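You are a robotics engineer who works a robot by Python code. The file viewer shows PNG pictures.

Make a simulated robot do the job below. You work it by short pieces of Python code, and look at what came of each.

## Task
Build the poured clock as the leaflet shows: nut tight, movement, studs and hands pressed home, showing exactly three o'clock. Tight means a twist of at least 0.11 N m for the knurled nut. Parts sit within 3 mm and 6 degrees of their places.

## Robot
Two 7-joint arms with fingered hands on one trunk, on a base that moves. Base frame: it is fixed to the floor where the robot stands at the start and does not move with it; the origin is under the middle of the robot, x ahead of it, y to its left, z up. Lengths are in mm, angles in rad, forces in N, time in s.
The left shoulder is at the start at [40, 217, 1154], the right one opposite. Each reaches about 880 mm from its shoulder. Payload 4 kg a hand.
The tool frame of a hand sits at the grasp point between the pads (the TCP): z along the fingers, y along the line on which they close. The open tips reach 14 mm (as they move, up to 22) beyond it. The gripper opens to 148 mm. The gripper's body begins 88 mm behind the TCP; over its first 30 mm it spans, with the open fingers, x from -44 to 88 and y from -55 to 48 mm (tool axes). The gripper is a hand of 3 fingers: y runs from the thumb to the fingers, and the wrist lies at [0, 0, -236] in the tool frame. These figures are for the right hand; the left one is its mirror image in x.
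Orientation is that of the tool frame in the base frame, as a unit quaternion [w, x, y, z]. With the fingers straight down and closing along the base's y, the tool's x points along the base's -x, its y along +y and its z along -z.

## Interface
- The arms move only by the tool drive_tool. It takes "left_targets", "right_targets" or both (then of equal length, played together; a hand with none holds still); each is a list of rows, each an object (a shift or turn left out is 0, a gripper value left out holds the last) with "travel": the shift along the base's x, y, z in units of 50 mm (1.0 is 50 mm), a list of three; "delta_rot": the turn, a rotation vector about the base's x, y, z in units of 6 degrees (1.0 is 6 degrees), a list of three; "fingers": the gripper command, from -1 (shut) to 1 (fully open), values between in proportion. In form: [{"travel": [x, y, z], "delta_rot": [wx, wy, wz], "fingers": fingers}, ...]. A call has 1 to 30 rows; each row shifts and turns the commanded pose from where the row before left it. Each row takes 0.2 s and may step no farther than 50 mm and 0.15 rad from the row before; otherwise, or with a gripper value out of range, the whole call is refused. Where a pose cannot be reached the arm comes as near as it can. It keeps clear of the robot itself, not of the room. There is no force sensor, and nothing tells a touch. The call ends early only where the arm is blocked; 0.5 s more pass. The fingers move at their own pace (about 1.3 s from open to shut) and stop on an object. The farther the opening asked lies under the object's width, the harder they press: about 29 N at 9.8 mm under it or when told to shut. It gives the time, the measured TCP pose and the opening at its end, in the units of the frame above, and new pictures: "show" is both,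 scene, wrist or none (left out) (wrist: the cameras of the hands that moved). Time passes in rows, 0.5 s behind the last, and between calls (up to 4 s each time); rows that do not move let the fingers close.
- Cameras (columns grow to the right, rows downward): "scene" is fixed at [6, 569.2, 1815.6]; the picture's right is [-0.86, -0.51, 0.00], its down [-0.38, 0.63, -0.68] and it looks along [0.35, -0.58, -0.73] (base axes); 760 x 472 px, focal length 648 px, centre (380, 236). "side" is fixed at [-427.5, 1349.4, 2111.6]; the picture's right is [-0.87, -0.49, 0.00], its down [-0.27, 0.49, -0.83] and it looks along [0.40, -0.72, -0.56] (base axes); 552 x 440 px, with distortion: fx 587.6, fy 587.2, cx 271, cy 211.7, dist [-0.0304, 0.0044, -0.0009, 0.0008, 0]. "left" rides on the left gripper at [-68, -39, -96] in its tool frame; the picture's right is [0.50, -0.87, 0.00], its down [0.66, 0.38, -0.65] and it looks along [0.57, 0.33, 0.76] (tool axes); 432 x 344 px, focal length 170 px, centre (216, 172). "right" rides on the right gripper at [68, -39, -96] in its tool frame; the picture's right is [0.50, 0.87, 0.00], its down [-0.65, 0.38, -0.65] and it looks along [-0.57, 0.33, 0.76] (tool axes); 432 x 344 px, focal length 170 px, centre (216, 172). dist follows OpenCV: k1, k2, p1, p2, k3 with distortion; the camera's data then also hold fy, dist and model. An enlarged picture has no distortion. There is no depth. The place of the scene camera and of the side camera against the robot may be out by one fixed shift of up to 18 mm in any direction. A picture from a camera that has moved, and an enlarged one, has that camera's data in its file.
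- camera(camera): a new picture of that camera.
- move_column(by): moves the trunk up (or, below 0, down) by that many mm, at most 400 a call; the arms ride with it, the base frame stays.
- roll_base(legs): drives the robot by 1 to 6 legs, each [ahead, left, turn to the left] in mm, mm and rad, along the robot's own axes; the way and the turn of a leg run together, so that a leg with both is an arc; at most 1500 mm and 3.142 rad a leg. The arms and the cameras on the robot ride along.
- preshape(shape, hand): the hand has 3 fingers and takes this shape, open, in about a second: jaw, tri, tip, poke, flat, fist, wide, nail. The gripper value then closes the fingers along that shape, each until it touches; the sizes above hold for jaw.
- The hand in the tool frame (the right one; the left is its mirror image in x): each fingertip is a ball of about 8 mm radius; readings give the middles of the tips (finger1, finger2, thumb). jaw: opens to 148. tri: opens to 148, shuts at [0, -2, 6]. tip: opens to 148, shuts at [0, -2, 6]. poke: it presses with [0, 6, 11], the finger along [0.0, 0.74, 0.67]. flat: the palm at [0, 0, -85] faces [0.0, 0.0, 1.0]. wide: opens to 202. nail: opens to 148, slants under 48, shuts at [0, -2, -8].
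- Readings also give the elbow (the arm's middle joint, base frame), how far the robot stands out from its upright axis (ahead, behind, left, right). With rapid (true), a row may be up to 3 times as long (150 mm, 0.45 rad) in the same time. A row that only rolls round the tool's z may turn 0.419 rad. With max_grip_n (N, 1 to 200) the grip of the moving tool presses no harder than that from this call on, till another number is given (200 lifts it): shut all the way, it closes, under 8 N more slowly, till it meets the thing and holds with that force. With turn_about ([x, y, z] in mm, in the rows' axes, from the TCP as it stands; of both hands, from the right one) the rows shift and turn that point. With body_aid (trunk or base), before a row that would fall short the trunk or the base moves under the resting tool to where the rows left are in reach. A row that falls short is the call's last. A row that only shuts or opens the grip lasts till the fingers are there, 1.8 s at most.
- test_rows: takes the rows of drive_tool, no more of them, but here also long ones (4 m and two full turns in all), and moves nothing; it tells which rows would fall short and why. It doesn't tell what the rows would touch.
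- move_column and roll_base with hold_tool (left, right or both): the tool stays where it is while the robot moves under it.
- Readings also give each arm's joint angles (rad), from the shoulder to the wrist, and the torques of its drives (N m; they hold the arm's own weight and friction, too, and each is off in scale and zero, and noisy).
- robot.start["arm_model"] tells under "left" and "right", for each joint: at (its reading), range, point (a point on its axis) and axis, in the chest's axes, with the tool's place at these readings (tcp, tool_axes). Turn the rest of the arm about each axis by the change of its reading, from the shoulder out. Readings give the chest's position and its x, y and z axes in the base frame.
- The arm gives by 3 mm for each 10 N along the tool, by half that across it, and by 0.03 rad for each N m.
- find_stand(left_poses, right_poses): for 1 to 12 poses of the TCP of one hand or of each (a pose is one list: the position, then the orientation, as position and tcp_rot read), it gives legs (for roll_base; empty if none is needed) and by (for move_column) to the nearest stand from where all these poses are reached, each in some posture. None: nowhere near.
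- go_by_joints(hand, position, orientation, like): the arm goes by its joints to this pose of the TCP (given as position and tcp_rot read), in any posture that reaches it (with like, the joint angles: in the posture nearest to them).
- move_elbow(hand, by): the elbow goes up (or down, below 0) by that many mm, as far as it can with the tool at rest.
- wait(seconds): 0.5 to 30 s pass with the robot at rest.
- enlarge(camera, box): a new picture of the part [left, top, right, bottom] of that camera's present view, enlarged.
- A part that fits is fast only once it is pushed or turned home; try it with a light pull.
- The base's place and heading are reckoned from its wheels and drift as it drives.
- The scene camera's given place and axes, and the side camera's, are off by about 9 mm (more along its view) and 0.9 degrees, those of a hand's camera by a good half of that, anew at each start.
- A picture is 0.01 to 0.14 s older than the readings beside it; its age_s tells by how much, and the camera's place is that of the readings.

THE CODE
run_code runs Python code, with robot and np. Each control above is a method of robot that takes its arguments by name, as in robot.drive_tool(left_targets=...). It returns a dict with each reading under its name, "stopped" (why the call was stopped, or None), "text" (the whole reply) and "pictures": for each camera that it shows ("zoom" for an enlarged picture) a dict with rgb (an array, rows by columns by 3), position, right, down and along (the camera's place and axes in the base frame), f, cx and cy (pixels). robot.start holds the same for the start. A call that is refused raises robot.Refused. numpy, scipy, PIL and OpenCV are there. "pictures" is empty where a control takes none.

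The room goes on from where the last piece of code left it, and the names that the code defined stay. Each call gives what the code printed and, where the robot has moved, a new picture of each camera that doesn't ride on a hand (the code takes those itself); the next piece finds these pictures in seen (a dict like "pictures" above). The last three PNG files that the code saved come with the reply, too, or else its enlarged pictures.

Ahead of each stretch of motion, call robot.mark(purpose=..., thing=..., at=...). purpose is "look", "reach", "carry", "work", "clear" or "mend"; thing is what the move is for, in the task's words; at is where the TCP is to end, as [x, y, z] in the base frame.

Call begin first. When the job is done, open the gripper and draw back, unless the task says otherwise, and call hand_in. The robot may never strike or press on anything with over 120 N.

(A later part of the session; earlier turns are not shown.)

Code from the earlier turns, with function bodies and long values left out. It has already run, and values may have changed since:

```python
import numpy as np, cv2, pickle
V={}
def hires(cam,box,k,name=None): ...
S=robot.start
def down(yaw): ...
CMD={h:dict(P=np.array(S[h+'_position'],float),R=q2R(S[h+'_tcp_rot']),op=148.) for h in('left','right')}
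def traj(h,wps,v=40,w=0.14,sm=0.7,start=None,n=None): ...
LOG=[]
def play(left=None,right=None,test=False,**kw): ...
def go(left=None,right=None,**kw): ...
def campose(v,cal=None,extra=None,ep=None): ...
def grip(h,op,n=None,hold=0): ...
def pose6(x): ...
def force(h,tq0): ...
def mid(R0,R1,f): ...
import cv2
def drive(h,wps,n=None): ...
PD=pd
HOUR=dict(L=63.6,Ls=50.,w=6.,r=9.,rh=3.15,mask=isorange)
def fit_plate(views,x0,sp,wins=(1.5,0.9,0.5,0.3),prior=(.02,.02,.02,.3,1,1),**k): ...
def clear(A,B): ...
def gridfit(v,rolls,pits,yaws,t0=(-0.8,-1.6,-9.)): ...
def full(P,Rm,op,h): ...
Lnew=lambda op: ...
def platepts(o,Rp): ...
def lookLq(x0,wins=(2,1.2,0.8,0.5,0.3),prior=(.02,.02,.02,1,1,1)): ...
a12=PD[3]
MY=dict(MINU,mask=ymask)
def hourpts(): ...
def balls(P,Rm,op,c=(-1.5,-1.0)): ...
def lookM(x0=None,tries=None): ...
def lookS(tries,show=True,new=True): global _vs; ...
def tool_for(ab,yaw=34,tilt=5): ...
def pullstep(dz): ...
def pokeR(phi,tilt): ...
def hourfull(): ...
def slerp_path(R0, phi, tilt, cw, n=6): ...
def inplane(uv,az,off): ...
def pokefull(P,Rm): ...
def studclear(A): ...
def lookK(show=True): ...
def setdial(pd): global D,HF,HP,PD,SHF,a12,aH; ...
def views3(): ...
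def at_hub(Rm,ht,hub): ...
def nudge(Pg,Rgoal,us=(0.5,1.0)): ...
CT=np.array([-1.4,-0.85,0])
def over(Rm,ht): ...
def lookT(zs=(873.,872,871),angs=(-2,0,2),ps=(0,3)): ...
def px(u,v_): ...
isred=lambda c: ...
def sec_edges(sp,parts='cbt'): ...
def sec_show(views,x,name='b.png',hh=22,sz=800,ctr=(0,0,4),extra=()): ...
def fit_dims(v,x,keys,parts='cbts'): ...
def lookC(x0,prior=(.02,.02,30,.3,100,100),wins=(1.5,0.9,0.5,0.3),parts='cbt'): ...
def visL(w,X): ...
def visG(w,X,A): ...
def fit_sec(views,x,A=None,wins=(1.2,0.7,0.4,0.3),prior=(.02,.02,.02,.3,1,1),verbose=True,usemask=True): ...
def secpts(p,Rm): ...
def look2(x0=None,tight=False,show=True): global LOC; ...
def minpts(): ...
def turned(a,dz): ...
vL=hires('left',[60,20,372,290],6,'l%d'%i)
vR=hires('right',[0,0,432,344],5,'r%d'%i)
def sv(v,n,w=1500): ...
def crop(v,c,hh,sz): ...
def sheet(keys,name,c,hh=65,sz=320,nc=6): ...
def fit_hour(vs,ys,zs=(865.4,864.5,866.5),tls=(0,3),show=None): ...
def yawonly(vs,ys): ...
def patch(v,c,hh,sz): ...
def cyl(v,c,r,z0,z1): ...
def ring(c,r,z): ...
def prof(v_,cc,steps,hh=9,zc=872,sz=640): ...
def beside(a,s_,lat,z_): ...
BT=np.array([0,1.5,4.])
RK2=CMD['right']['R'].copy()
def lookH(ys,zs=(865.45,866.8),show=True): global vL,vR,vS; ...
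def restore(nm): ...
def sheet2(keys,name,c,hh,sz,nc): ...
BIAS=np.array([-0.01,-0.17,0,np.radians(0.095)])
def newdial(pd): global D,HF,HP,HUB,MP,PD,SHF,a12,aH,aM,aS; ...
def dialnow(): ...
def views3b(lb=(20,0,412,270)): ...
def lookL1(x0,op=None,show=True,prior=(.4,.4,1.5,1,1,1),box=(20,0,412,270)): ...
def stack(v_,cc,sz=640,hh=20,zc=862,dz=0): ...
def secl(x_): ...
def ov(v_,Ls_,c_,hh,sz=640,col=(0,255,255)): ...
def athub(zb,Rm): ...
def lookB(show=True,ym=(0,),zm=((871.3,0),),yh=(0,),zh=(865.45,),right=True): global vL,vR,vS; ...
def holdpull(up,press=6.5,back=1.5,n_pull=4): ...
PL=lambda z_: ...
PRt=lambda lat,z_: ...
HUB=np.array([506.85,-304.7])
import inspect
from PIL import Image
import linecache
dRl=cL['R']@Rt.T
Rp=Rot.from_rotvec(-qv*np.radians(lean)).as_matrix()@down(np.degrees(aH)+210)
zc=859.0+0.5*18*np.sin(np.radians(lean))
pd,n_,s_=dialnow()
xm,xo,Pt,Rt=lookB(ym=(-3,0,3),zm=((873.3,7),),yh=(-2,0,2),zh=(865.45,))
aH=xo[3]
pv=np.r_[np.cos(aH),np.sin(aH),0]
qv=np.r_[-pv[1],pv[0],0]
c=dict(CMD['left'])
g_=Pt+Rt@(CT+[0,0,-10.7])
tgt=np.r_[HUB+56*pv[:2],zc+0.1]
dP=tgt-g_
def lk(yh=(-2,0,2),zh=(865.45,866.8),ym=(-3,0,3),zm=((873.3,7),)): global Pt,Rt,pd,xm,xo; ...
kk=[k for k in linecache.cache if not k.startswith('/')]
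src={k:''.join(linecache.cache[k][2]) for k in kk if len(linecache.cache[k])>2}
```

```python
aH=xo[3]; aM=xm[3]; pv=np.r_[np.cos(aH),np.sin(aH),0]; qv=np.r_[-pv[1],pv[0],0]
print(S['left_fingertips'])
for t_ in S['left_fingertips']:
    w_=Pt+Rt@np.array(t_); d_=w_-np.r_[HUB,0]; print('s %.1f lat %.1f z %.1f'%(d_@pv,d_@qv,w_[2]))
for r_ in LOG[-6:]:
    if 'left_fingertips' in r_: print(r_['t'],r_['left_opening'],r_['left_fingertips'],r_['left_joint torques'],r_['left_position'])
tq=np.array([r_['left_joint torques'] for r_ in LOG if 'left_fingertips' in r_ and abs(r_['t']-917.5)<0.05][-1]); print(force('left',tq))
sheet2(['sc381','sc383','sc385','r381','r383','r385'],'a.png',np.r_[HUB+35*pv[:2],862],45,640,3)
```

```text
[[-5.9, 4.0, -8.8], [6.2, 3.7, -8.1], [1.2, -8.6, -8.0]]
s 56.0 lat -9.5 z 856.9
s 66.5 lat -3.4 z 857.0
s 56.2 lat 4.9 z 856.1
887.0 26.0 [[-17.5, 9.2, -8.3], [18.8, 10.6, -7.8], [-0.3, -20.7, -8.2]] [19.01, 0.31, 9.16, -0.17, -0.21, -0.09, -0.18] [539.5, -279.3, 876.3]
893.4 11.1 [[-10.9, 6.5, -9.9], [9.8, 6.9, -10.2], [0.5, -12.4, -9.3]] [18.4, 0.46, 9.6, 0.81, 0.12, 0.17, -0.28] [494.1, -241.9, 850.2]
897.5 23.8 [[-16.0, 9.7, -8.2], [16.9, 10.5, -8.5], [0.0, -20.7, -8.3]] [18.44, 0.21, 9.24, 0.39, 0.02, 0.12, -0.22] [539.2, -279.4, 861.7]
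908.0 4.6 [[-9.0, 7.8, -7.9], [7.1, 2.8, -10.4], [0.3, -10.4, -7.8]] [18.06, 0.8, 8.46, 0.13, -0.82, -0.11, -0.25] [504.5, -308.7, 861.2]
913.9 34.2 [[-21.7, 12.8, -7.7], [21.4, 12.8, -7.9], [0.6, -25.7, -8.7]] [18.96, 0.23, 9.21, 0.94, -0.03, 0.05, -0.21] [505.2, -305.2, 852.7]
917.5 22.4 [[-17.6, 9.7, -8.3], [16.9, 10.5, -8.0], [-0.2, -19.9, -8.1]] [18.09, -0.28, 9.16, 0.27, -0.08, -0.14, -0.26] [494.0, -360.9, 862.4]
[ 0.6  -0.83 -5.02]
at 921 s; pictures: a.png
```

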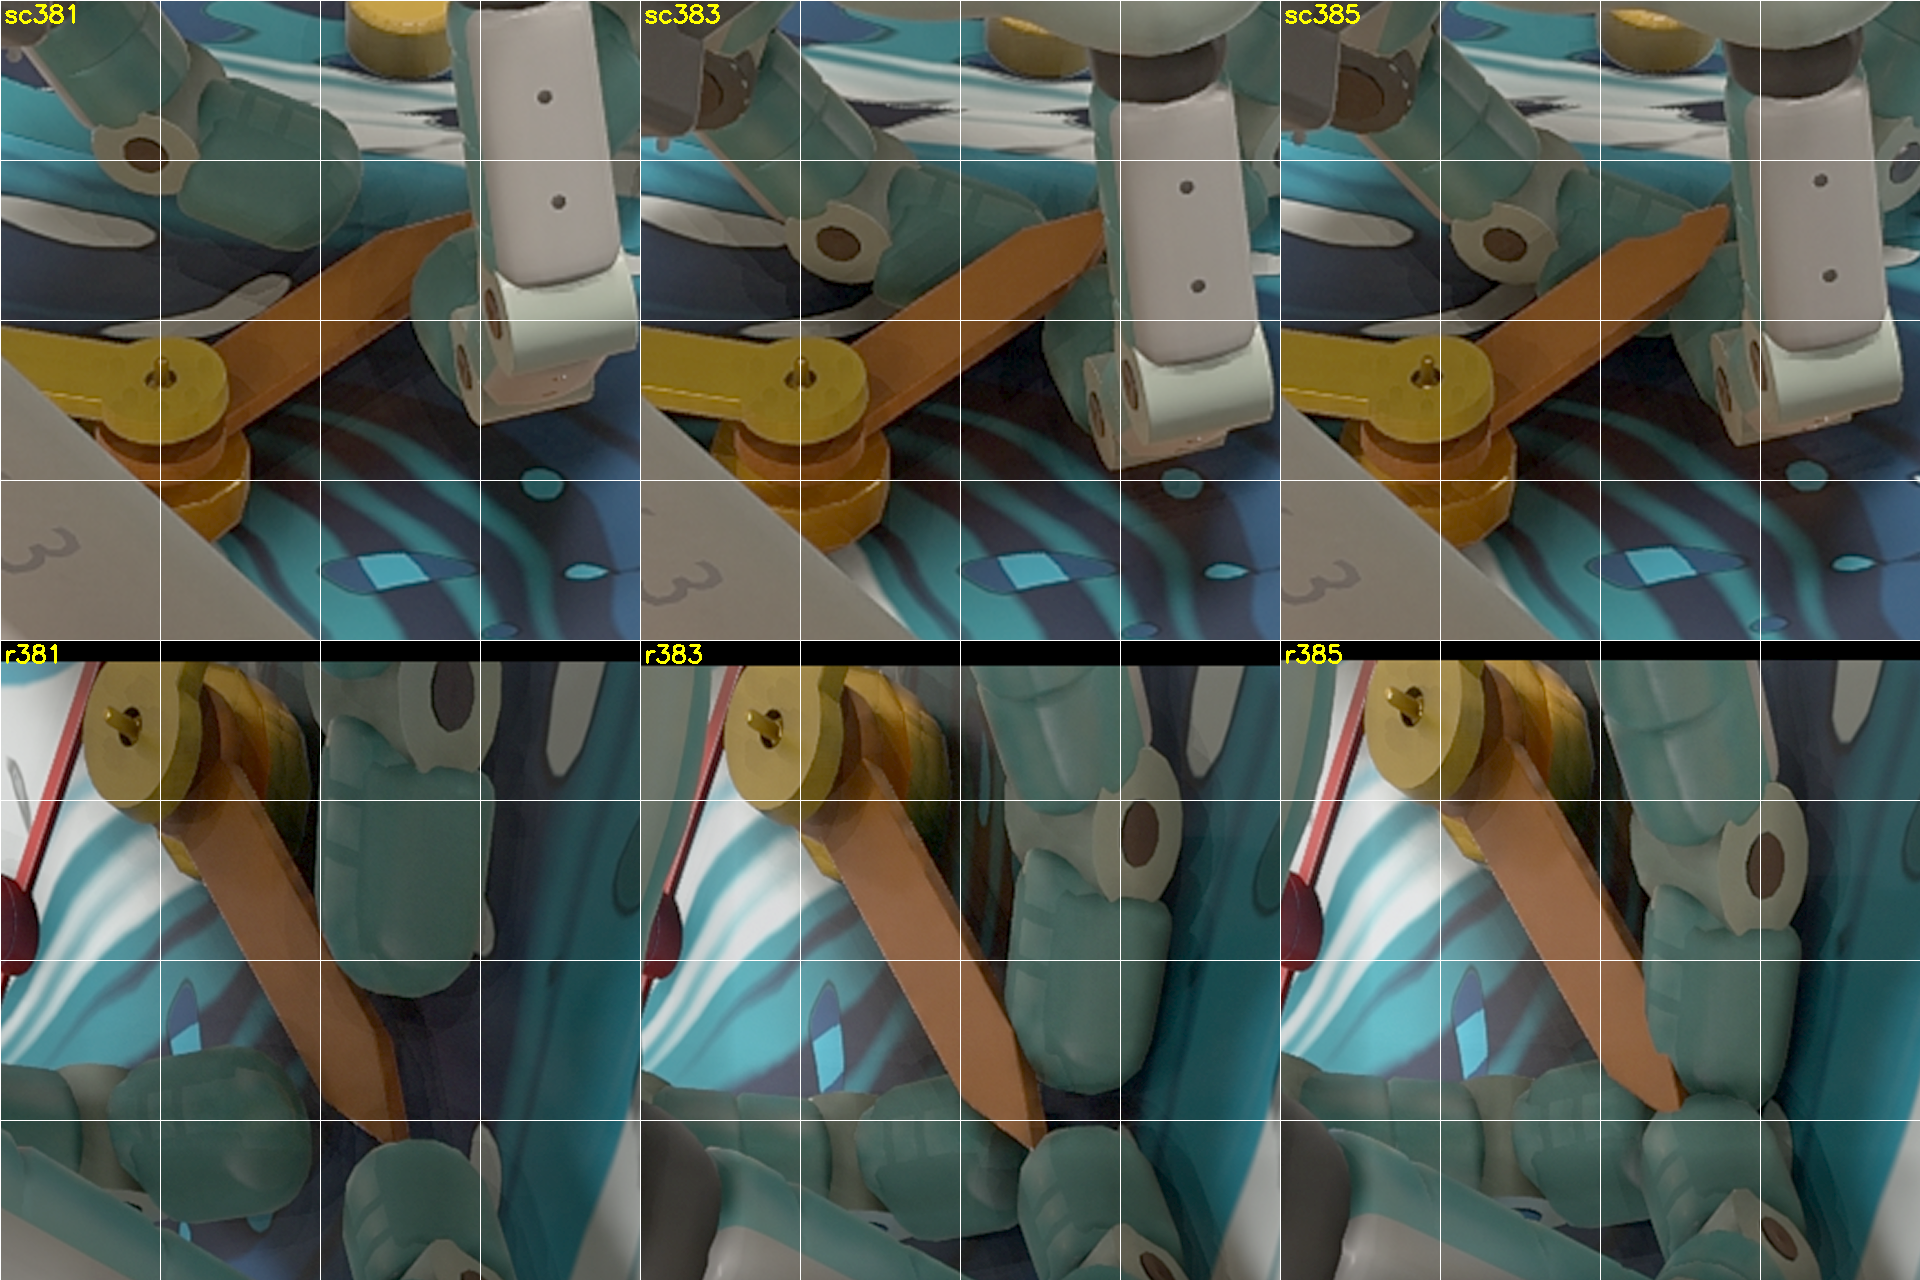

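```python
SHF=HUB.copy(); HP=hourpts(); HF=hourfull(); PMl=platepts(xm[:3],pose6(xm))
cL=dict(CMD['left']); cR=dict(CMD['right'])
YH=np.degrees((aH+aM)/2)+90; RHb=down(YH); print(YH)
offL=np.array([-0.4,-1.5,0.3]); dk=np.array([0.3,-2.9,-1.4])
o1=np.array([-0.6,-0.6,0.4])
def Kpose(az=226.6,r_=54):
    azk=a12+np.radians(az); Kp=np.r_[HUB+r_*np.array([np.cos(azk),np.sin(azk)]),858.5]; return Kp,Kp-RK2@BT+dk
for az in (226.6,222,218,214):
    Kp,PK_=Kpose(az); RH_=pokefull(Kp-RK2@BT-[0,0,3],RK2)
    print(az,'left %.1f studs %.1f hour %.1f'%(clear(full(athub(867,RHb)+RHb@CT,RHb,14,'left'),RH_),studclear(RH_),clear(RH_,HF)),'left turned',[round(clear(full(athub(870,down(YH+d_))+down(YH+d_)@CT,down(YH+d_),14,'left'),pokefull(Kp-RK2@BT+[0,0,6],RK2)),1) for d_ in (8,16,25)])
Kp,PK_=Kpose(223)
wl=[dict(P=cL['P']+[0,0,0.5],R=cL['R'],op=23,n=2),dict(P=cL['P']+[0,0,10],R=cL['R'],op=23,v=8),dict(P=cL['P']+[0,0,29],R=cL['R'],op=24,v=14),dict(P=athub(890,RHb)+offL+6*pv,R=dRl@mid(RHb,Rp,0.1),op=24,v=16),dict(P=athub(884,RHb)+offL,R=dRl@RHb,op=24,v=8),dict(P=athub(867.3,RHb)+offL,R=dRl@RHb,op=24,v=7)]
tl=traj('left',wl,sm=0.6)
tr=traj('right',[dict(P=PK_+[-3,-25,32],R=RK2,op=148.,v=25),dict(P=PK_+[0,0,9],R=RK2,op=148.,v=12)])
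tr=[dict(cR)]*(len(tl)-len(tr))+tr
for i in range(len(tl)):
    l=tl[i]; r=tr[i]; Rl_=dRl.T@l['R']
    A_=full(l['P']-offL+Rl_@CT,Rl_,l['op'],'left'); B_=pokefull(r['P']-dk,r['R'])
    print(i,'op %.0f z %.1f LR %.1f'%(l['op'],l['P'][2]+10.4,clear(A_,B_)),'L: hour %.1f min %.1f stud %.1f pin %.1f'%(clear(A_,HF),clear(A_,PMl),studclear(A_),clear(A_,(np.r_[HUB,877.3][None],np.array([1.])))),'R: hour %.1f stud %.1f'%(clear(B_,HF),studclear(B_)))
print(play(tl,tr,test=True))
```

```text
44.6813827856714
226.6 left 2.5 studs 4.4 hour 2.1 left turned [np.float64(1.9), np.float64(1.9), np.float64(-3.7)]
222 left -1.3 studs 4.3 hour 6.1 left turned [np.float64(-2.0), np.float64(-2.0), np.float64(-7.7)]
218 left -4.8 studs 1.5 hour 4.8 left turned [np.float64(-5.4), np.float64(-5.4), np.float64(-11.1)]
214 left -8.2 studs -0.6 hour 2.5 left turned [np.float64(-8.9), np.float64(-8.9), np.float64(-14.3)]
0 op 6 z 860.2 LR 49.6 L: hour -6.3 min 26.6 stud 5.6 pin 35.3 R: hour 107.3 stud 70.0
1 op 14 z 860.6 LR 45.6 L: hour -4.3 min 27.1 stud 4.2 pin 35.9 R: hour 107.3 stud 70.0
2 op 21 z 863.0 LR 41.9 L: hour -1.6 min 27.6 stud 5.1 pin 36.6 R: hour 107.3 stud 70.0
3 op 23 z 870.4 LR 40.1 L: hour 0.3 min 28.2 stud 11.3 pin 36.5 R: hour 107.3 stud 70.0
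4 op 24 z 881.2 LR 39.2 L: hour 8.7 min 30.6 stud 21.1 pin 37.6 R: hour 107.3 stud 70.0
5 op 24 z 888.1 LR 42.3 L: hour 15.5 min 30.3 stud 28.6 pin 36.7 R: hour 107.3 stud 70.0
6 op 24 z 889.3 LR 50.7 L: hour 17.3 min 23.0 stud 32.5 pin 28.6 R: hour 107.3 stud 70.0
7 op 24 z 889.4 LR 61.0 L: hour 17.0 min 15.7 stud 36.5 pin 20.4 R: hour 107.3 stud 70.0
8 op 24 z 889.6 LR 65.1 L: hour 16.3 min 9.9 stud 41.8 pin 13.1 R: hour 100.2 stud 63.6
9 op 24 z 889.7 LR 59.8 L: hour 16.0 min 6.7 stud 45.6 pin 7.3 R: hour 83.1 stud 49.2
10 op 24 z 889.8 LR 48.1 L: hour 16.1 min 6.6 stud 48.9 pin 4.8 R: hour 61.5 stud 34.5
11 op 24 z 889.6 LR 35.1 L: hour 17.9 min 7.6 stud 54.0 pin 6.8 R: hour 41.2 stud 27.4
12 op 24 z 887.3 LR 22.0 L: hour 16.5 min 7.8 stud 55.5 pin 9.7 R: hour 26.0 stud 26.4
13 op 24 z 881.9 LR 13.1 L: hour 11.8 min 5.8 stud 53.1 pin 10.8 R: hour 17.3 stud 28.4
14 op 24 z 875.3 LR 6.1 L: hour 6.8 min 2.7 stud 50.0 pin 11.1 R: hour 10.7 stud 22.3
15 op 24 z 869.7 LR 0.8 L: hour 3.7 min 2.2 stud 47.2 pin 12.4 R: hour 6.8 stud 16.7
16 op 24 z 867.3 LR -1.3 L: hour 3.1 min 2.5 stud 46.1 pin 13.4 R: hour 6.2 stud 13.9
True
at 921 s; pictures: scene, side
```

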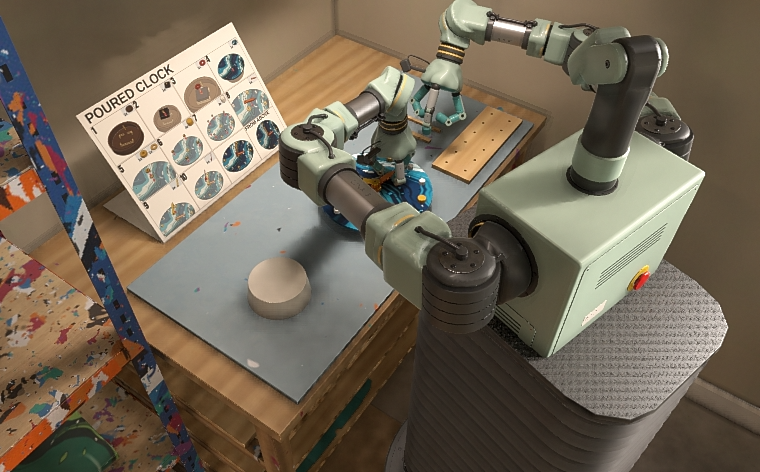

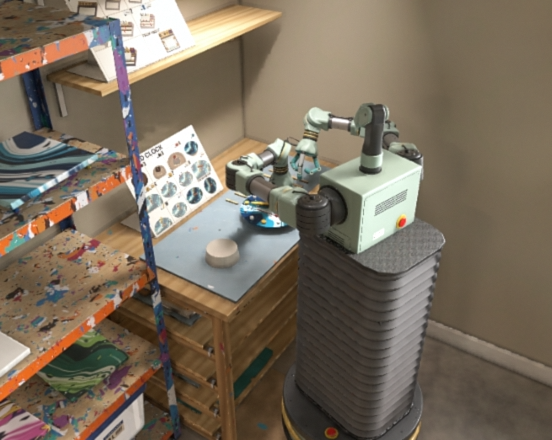

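```python
Kp,PK_=Kpose(226.6)
wl[0]['n']=2.6
tl=traj('left',wl,sm=0.6)
tr=traj('right',[dict(P=PK_+[-3,-30,34],R=RK2,op=148.,v=25),dict(P=PK_+[-2,-9,16],R=RK2,op=148.,v=12)])
tr=[dict(cR)]*(len(tl)-len(tr))+tr
print([round(clear(full(l['P']-offL+dRl.T@l['R']@CT,dRl.T@l['R'],l['op'],'left'),pokefull(r['P']-dk,r['R'])),1) for l,r in zip(tl,tr)][-5:],min(clear(pokefull(r['P']-dk,r['R']),HF) for r in tr))
robot.mark(purpose='mend',thing='hour hand',at=athub(867.3,RHb).tolist())
drive('left',[dict(P=cL['P'],R=cL['R'],op=22)],n=12)
k0=2
go(left=[dict(t_,op=max(t_['op'],22)) for t_ in tl[k0:]],right=tr[k0:])
print(S['t'],S['left_opening'],S['stopped'])
lk(zh=(865.45,866.8),yh=(-3,0,3))
```

```text
[np.float64(37.7), np.float64(25.1), np.float64(16.8), np.float64(11.4), np.float64(9.0)] 8.769813898270883
926.5 23.6 None
scene: moved [ 0.01 -0.06] -0.07 deg [8]
l387 n 15 med 0.04 max 0.73 e [-0.82  0.09  0.75 -1.11 -0.07 -0.21]
r387 n 10 med 0.06 max 0.28 e [-0.11  1.27  0.38  1.15  2.09  0.06]
minute pos [ 509.02 -304.09  873.42] yaw 12.5 tilt deg [-1.41  6.87] n [124, 70, 67] med 0.044 | from 12 -0.5 -hub [ 0.21 -0.17]
hour pos [ 508.75 -303.97  865.45] yaw -103.2 tilt deg [-0.52 -1.95] n [45, 31, 48] med 0.032 | from 12 115.2
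grip centre - hub [ 0.09 -0.15] z 867.41 yaw 45.2 cmd-true [-0.48 -1.34  0.19] op 23.6
s,lat 0.12914771770796046 0.11770758198736002 t 926.5
at 927 s; pictures: scene, side, a.png, b.png, c.png
```

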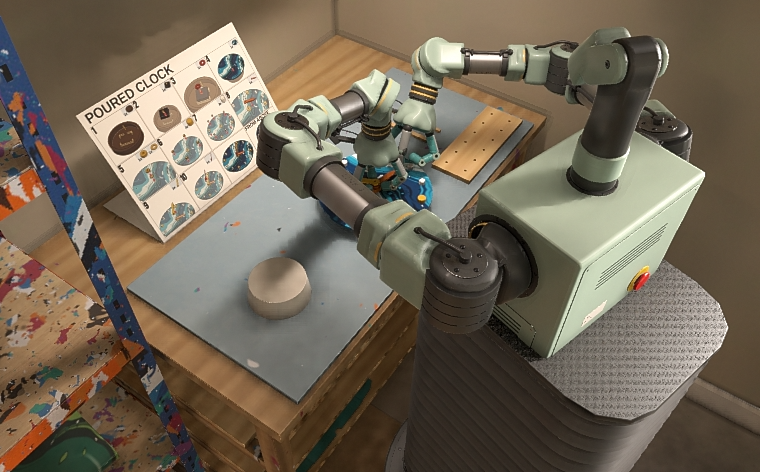

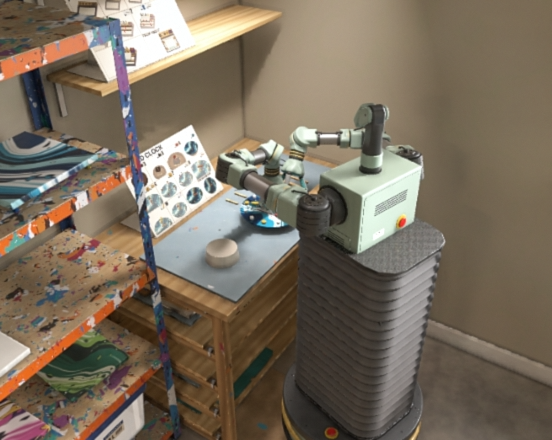

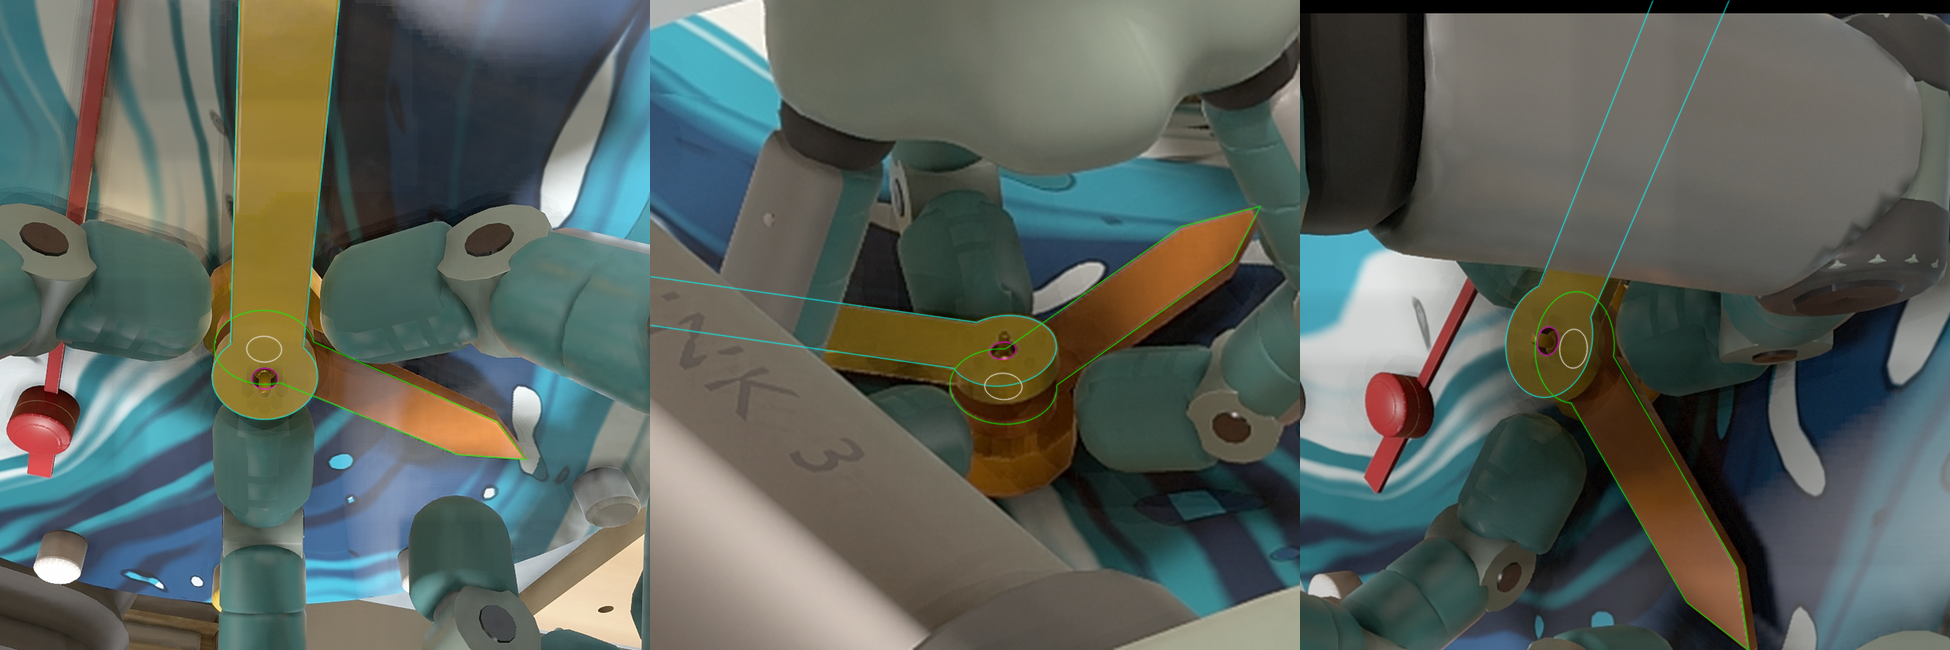

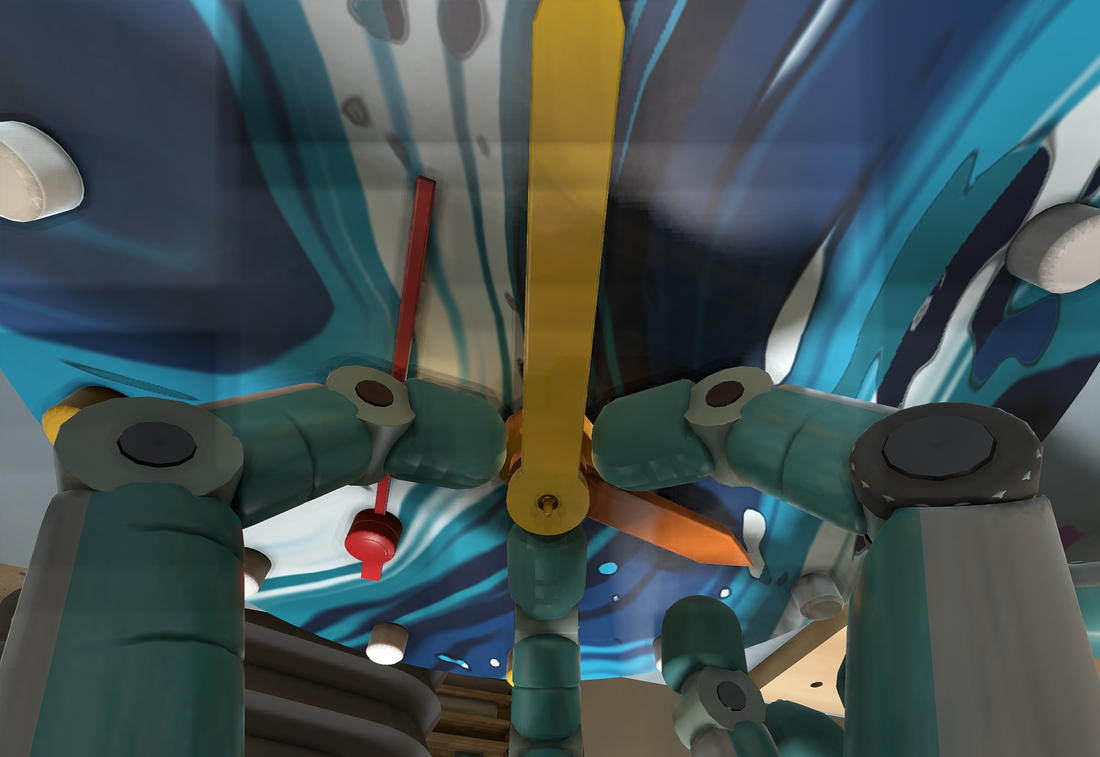

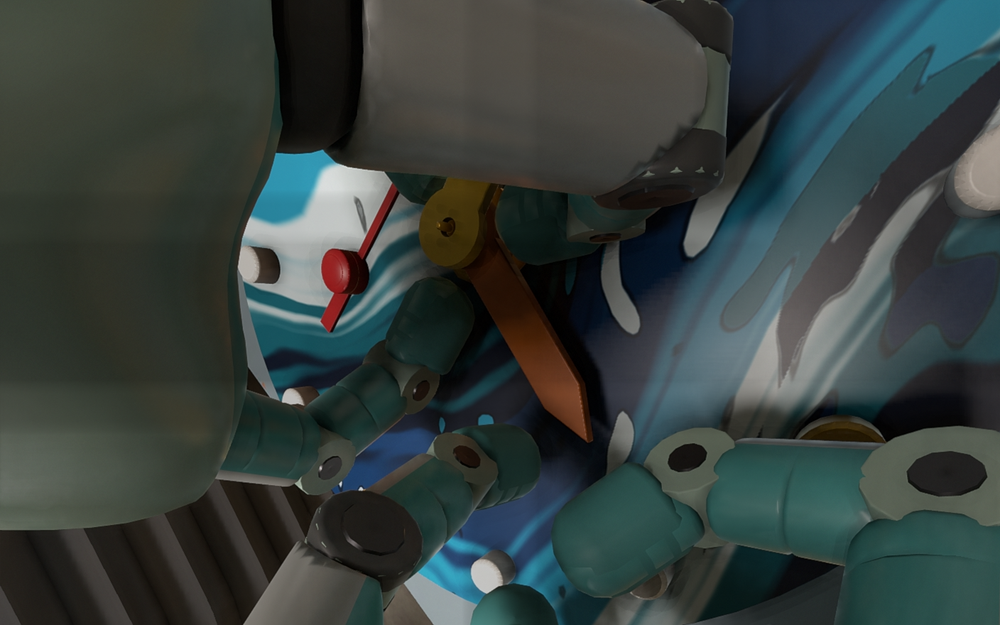

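```python
aH=xo[3]; aM=xm[3]; HF=hourfull()
c=dict(CMD['left']); g_=Pt+Rt@(CT+[0,0,-10.7]); e=np.r_[HUB+[0.05,-0.05]-g_[:2],866.7-g_[2]]
robot.mark(purpose='mend',thing='hour hand',at=(Pt+e+[0,0,4]).tolist())
cR=dict(CMD['right']); Kp,PK_=Kpose(226.0); d0=cR['P']-(PK_+[0,0,3])
drive('left',[dict(P=c['P']+e,R=c['R'],op=20),dict(P=c['P']+e,R=c['R'],op=20)],n=12)
grip('left',0,n=12,hold=1); print(S['left_opening'],S['left_fingertips'],S['t'])
cL=dict(CMD['left']); up,press,back,n_pull=5.2,6.5,1.0,4
pr=[PK_+[0,0,3]+d0*[0.5,0.5,0.8],PK_+[0,0,3]+d0*[0.05,0.05,0.3],PK_+[0,0,1.5],PK_+[0,-0.3,-1.5],PK_+[0,-0.9,-4.2],PK_+[0,-1.4,-press]]
pl=[cL['P']]*len(pr)
for u in np.linspace(0,1,n_pull+1)[1:].tolist()+[1,1]: pr.append(PK_+[0,-1.4,-press]); pl.append(cL['P']+[0,0,up*u])
for d_,u in (([0,-0.9,-3.5],0.6),([0,-0.3,0.5],1),([0,-1,6],1),([-2,-8,14],1),([-4,-18,20],1)): pr.append(PK_+d_); pl.append(cL['P']+[0,0,up-back*u])
go(left=[dict(P=p_,R=cL['R'],op=0) for p_ in pl],right=[dict(P=p_,R=RK2,op=148.) for p_ in pr])
print('t',S['t'],'op',S['left_opening'],S['left_fingertips'])
lk(zh=(865.45,867,868.5),yh=(-4,-2,0,2,4),ym=(-6,-3,0,3,6),zm=((873.3,5),(875,2),(877,2)))
```

```text
16.1 [[-12.3, 8.4, -10.1], [14.0, 8.0, -8.0], [-0.8, -13.5, -10.1]] 928.5
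t 932.6 op 0.0 [[-6.3, 4.7, -7.2], [6.6, 4.9, -7.2], [-0.3, -9.0, -7.1]]
scene: moved [0.25 0.15] -0.09 deg [9]
l389 n 17 med 0.06 max 0.50 e [-0.02  1.04  0.67 -0.57  0.98  0.63]
r389 n 15 med 0.07 max 0.46 e [-1.09  2.33  0.62 -0.25  2.41 -0.16]
minute pos [ 508.38 -305.04  874.47] yaw 11.2 tilt deg [12.    5.35] n [15, 15, 5] med 0.056 | from 12 0.7 -hub [-0.42 -1.11]
hour pos [ 508.97 -303.94  865.52] yaw -103.4 tilt deg [-0.54 -1.11] n [37, 19, 51] med 0.026 | from 12 115.4
grip centre - hub [-0.55  0.33] z 871.27 yaw 45.2 cmd-true [ 0.12 -1.74 -0.19] op 0.0
s,lat -0.19808459621244898 -0.6143765901632027 t 932.6
at 933 s; pictures: scene, side, a.png, b.png, c.png
```

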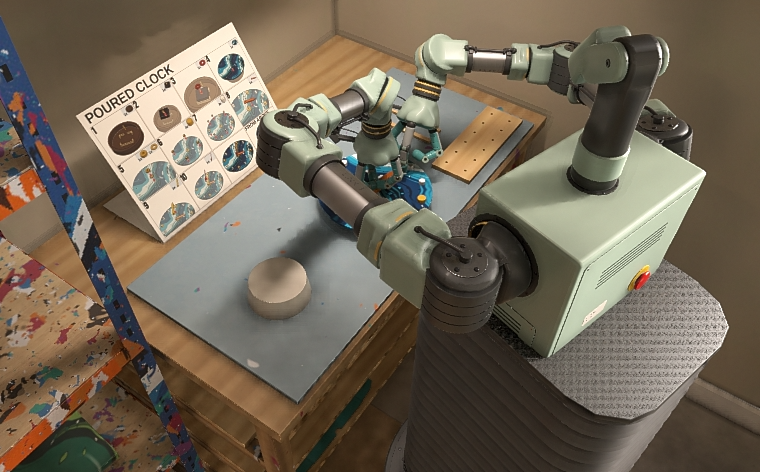

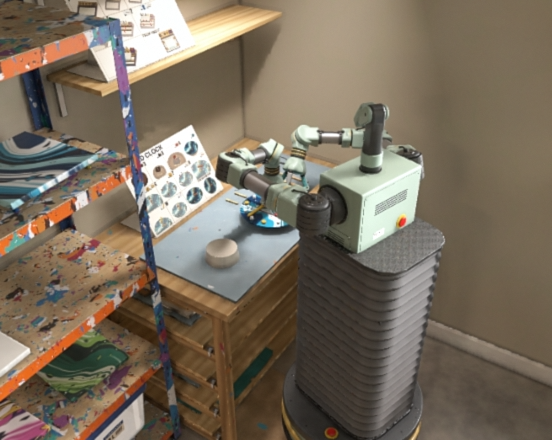

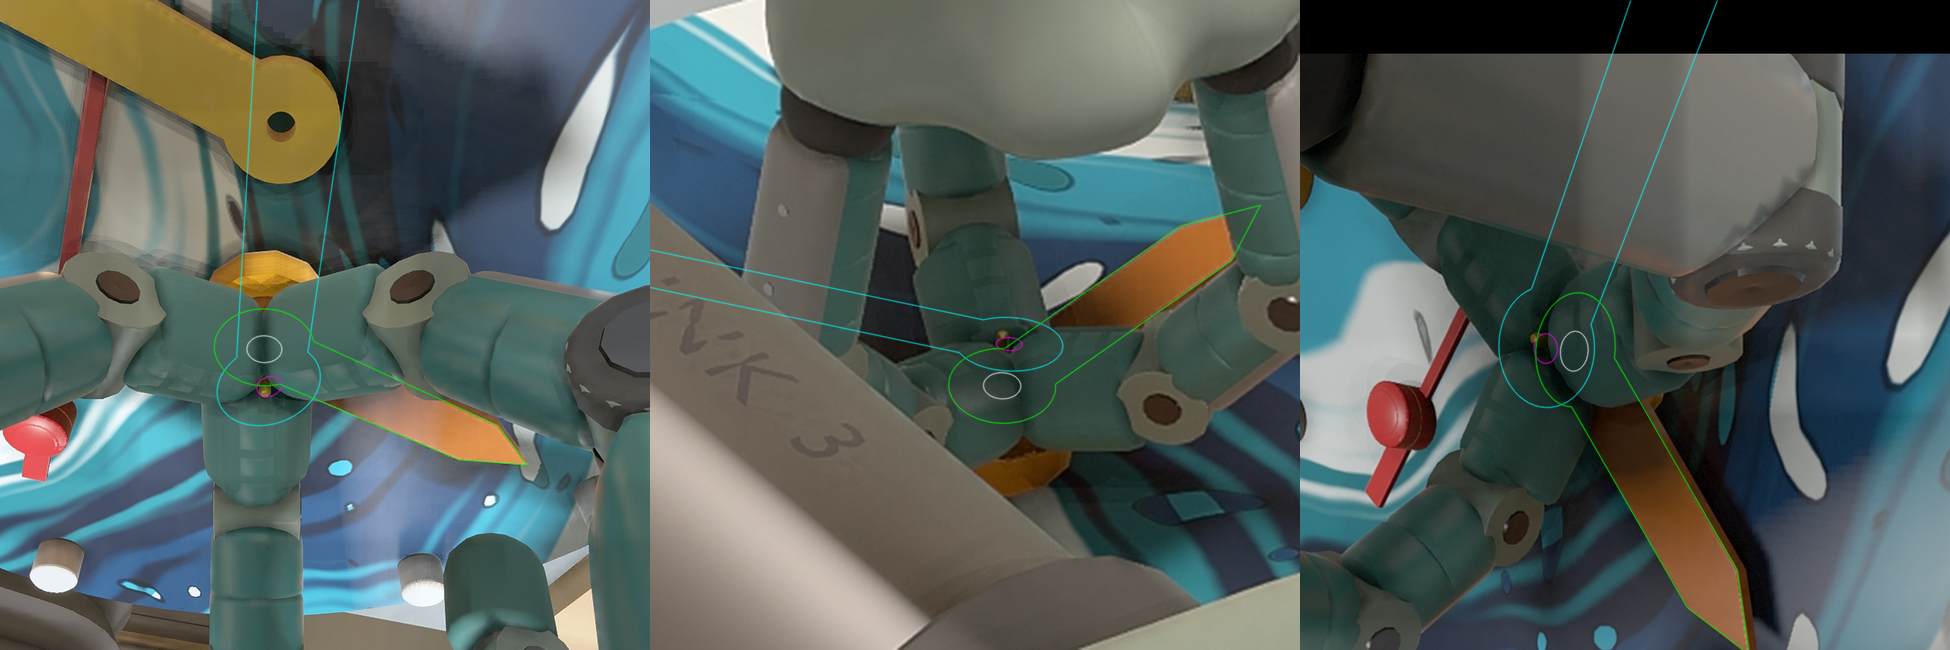

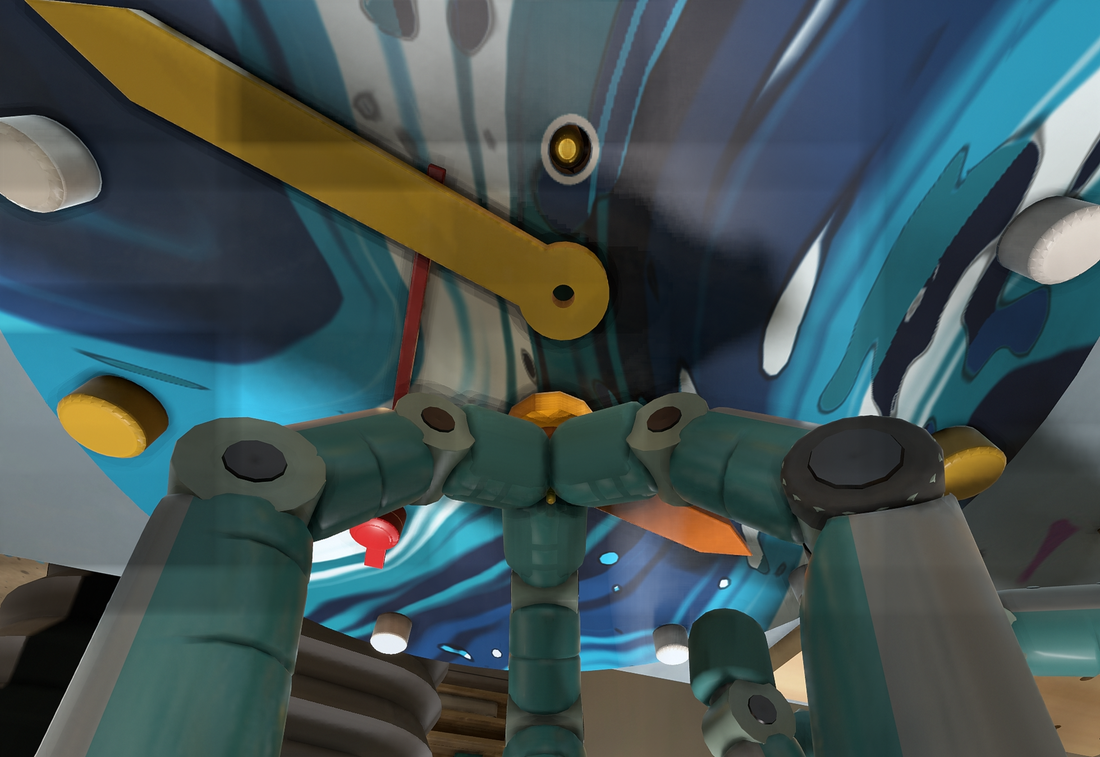

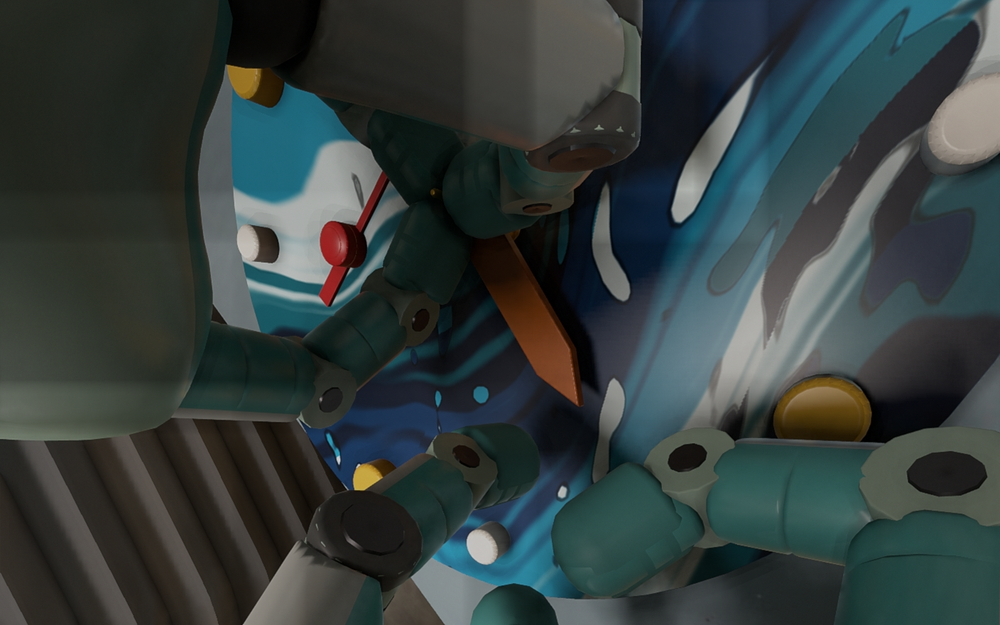

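```python
print(MY,HOUR)
for k in kk:
    t=src[k]
    if ('upside' in t or 'flip' in t) and k.startswith('code'): print(k,[l[:160] for l in t.splitlines() if 'upside' in l or 'flip' in l][:2])
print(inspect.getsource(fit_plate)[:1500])
v=vL
def bp(v,uv,z):
    C,R=campose(v); d=R@np.array([(uv[0]-v['cx'])/v['f'],(uv[1]-v['cy'])/v['f'],1]); return C+d*(z-C[2])/d[2]
k_=v['rgb'].shape[1]/1100
h0=bp(v,np.array([563,290])*k_,854.8); t0=bp(v,np.array([25,2])*k_,858); print(h0,t0,np.linalg.norm(t0-h0))
z1=robot.enlarge(camera='left',box=[185,72,257,129])['pictures']['zoom']['rgb']; Image.fromarray(z1).resize((1296,1032),Image.BICUBIC).save('b.png')
sv(hires('side',[225,185,305,245],6),'c.png',1100)
```

```text
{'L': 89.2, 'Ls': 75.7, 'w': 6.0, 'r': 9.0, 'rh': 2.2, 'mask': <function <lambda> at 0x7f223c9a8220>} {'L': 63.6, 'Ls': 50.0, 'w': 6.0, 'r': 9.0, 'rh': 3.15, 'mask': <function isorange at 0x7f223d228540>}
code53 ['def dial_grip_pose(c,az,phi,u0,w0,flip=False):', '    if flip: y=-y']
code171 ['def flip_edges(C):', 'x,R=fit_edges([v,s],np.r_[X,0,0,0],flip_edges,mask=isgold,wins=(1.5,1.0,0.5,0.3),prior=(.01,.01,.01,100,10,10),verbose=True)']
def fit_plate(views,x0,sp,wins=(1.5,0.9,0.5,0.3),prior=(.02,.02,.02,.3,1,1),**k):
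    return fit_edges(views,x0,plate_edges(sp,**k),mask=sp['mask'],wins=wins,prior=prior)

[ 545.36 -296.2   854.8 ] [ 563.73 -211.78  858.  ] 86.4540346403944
at 933 s; pictures: b.png, c.png
```

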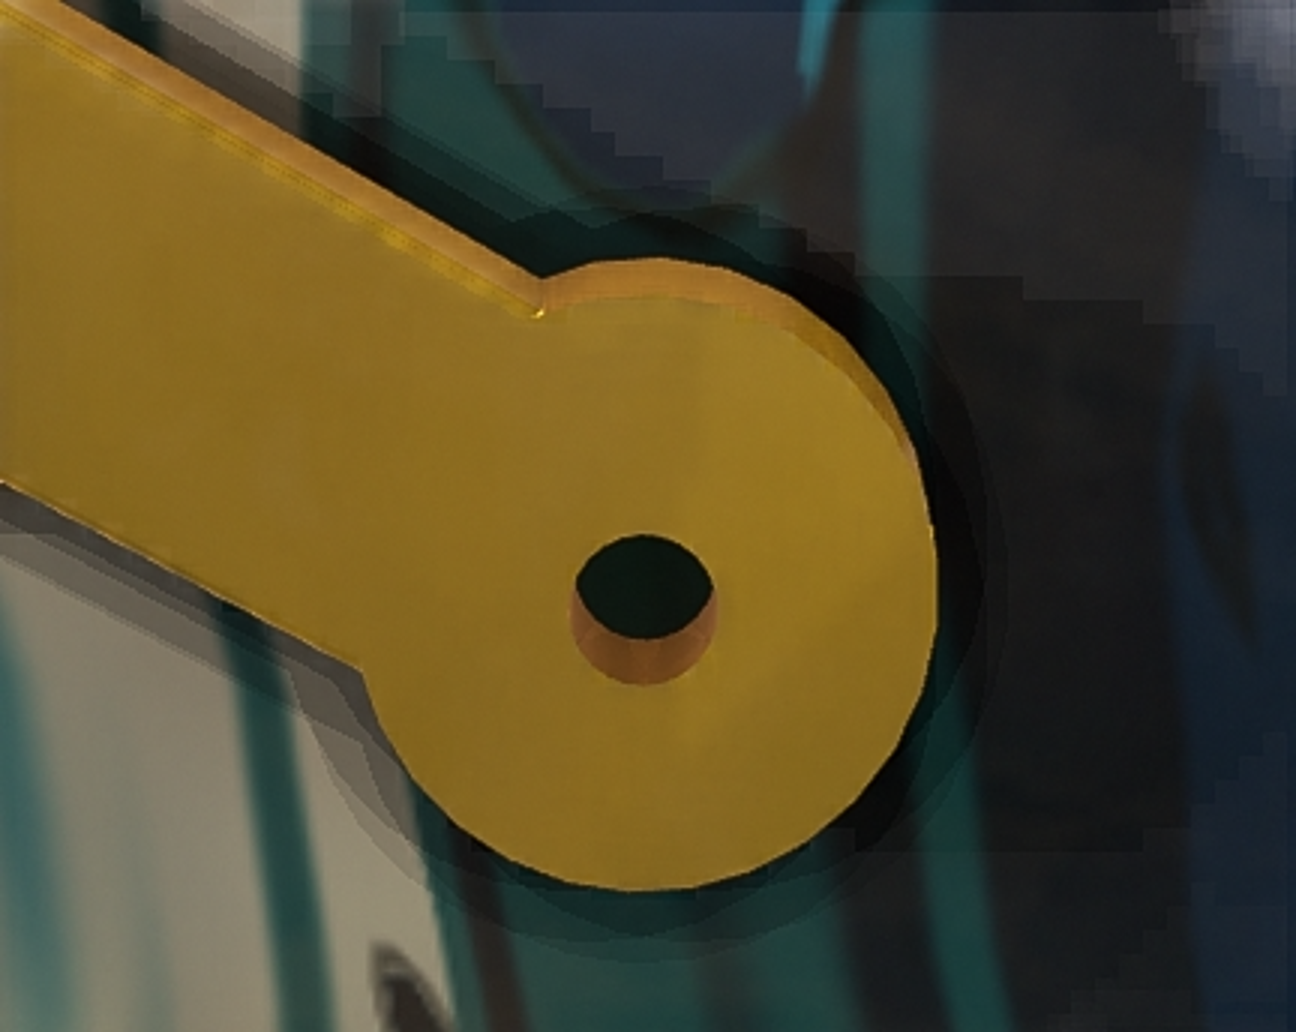

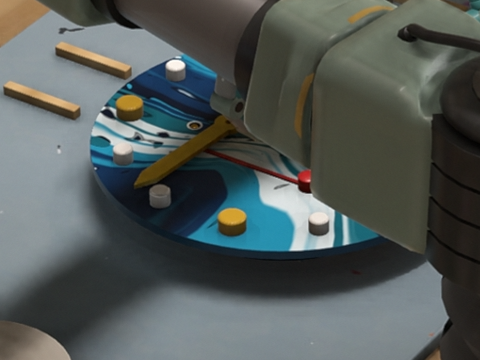

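```python
for k in kk:
    t=src[k]
    if k.startswith('code') and 'robot.mark' in t and 'minute hand' in t and int(k[4:])<440:
        m=[l for l in t.splitlines() if 'robot.mark' in l][0]; print(k,m.strip()[:70])
z1=robot.enlarge(camera='left',box=[187,24,259,81])['pictures']['zoom']['rgb']; Image.fromarray(z1).resize((864,688),Image.BICUBIC).save('b.png')
ks=[k for k in V if k[0] in 'lr' and k[1:].isdigit() and 255<int(k[1:])<325]; print(ks)
ims=[]
for k in ks[::max(1,len(ks)//30)][:30]:
    im=np.ascontiguousarray(cv2.resize(V[k]['rgb'],(320,240),interpolation=cv2.INTER_AREA)); cv2.putText(im,k,(4,22),cv2.FONT_HERSHEY_SIMPLEX,0.8,(255,255,0),2); ims.append(im)
while len(ims)%6: ims.append(np.zeros_like(ims[0]))
Image.fromarray(np.vstack([np.hstack(ims[i:i+6]) for i in range(0,len(ims),6)])).save('a.png')
```

```text
code259 robot.mark(purpose='reach',thing='yellow minute hand',at=[P1[0],P1[1],
code263 robot.mark(purpose='carry',thing='yellow minute hand',at=[float(q) for
code276 robot.mark(purpose='mend',thing='yellow minute hand (dropped, standing
code280 robot.mark(purpose='mend',thing='yellow minute hand (pinch its blade)'
code282 robot.mark(purpose='mend',thing='yellow minute hand (to the stand, hub
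code285 robot.mark(purpose='reach',thing='yellow minute hand',at=[float(q) for
code288 robot.mark(purpose='carry',thing='yellow minute hand',at=[float(q) for
code292 robot.mark(purpose='carry',thing='yellow minute hand',at=[float(q) for
code297 robot.mark(purpose='reach',thing='yellow minute hand (regrip higher fo
code298 robot.mark(purpose='work',thing='yellow minute hand (level, turn to 12
code302 robot.mark(purpose='work',thing='yellow minute hand (light pull)',at=[
code303 robot.mark(purpose='work',thing='yellow minute hand (lift clear, press
code308 robot.mark(purpose='work',thing='yellow minute hand (light pull)',at=[
code309 robot.mark(purpose='work',thing='yellow minute hand (lift fully clear,
code312 robot.mark(purpose='work',thing='yellow minute hand (press home, light
code318 robot.mark(purpose='mend',thing='yellow minute hand (does not catch; t
code321 robot.mark(purpose='mend',thing='yellow minute hand (right hand to its
code322 robot.mark(purpose='mend',thing='yellow minute hand (grip its blade)',
code326 robot.mark(purpose='mend',thing='yellow minute hand (lift off, turn ov
code328 robot.mark(purpose='mend',thing='yellow minute hand (turn over, hand t
code330 robot.mark(purpose='reach',thing='yellow minute hand (hub, from its ot
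code332 robot.mark(purpose='clear',thing='yellow minute hand (right hand lets 
code337 robot.mark(purpose='mend',thing='yellow minute hand (twisted in the le
code343 robot.mark(purpose='mend',thing='yellow minute hand (left takes the hu
code346 robot.mark(purpose='clear',thing='yellow minute hand (right hand lets 
code355 robot.mark(purpose='mend',thing='minute hand',at=(Pg+dR_).tolist())
code363 robot.mark(purpose='mend',thing='minute hand',at=(Pg+dL_).tolist())
code367 robot.mark(purpose='clear',thing='minute hand',at=(CMD['right']['P']-z
code369 robot.mark(purpose='clear',thing='minute hand',at=Prest.tolist())
code370 robot.mark(purpose='carry',thing='minute hand',at=g['P'].tolist())
code371 robot.mark(purpose='carry',thing='minute hand',at=(g['P']-[0,0,8]).tol
code377 robot.mark(purpose='work',thing='minute hand',at=CMD['left']['P'].toli
code379 robot.mark(purpose='reach',thing='minute hand',at=(Pg+dL_).tolist())
code384 robot.mark(purpose='work',thing='minute hand',at=g['P'].tolist())
code386 robot.mark(purpose='mend',thing='minute hand',at=(Pg+dL_).tolist())
code398 robot.mark(purpose='mend',thing='minute hand',at=PK.tolist())
code405 robot.mark(purpose='mend',thing='minute hand',at=ws[-1]['P'].tolist())
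code409 robot.mark(purpose='work',thing='minute hand',at=(g['P']-[0,0,2]).toli
code414 robot.mark(purpose='reach',thing='minute hand',at=ws[-1]['P'].tolist()
code415 robot.mark(purpose='work',thing='minute hand',at=(c['P']-[0,0,9]).toli
code422 robot.mark(purpose='clear',thing='minute hand',at=(c['P']+[0,0,14]).to
['r256', 'r257', 'l258', 'r259', 'r260', 'l261', 'r261', 'l262', 'r262', 'l263', 'r263', 'r264', 'r265', 'r266', 'l267', 'r268', 'l269', 'l270', 'l271', 'l272', 'r273', 'l274', 'r275', 'l276', 'r277', 'r278', 'l279', 'r280', 'l281', 'r282', 'l283', 'r284', 'l285', 'l286', 'r287', 'l288', 'r289', 'l290', 'l291', 'r292', 'l293', 'l294', 'l295', 'l296', 'l297', 'l298', 'l299', 'l300', 'l301', 'l302', 'l303', 'l304', 'l305', 'l306', 'l307', 'l308', 'l309', 'l310', 'l311', 'l312', 'r313', 'l314', 'r315', 'r316', 'l317', 'l318', 'r319', 'l320', 'l323', 'r323', 'l324']
at 933 s; pictures: b.png, a.png
```

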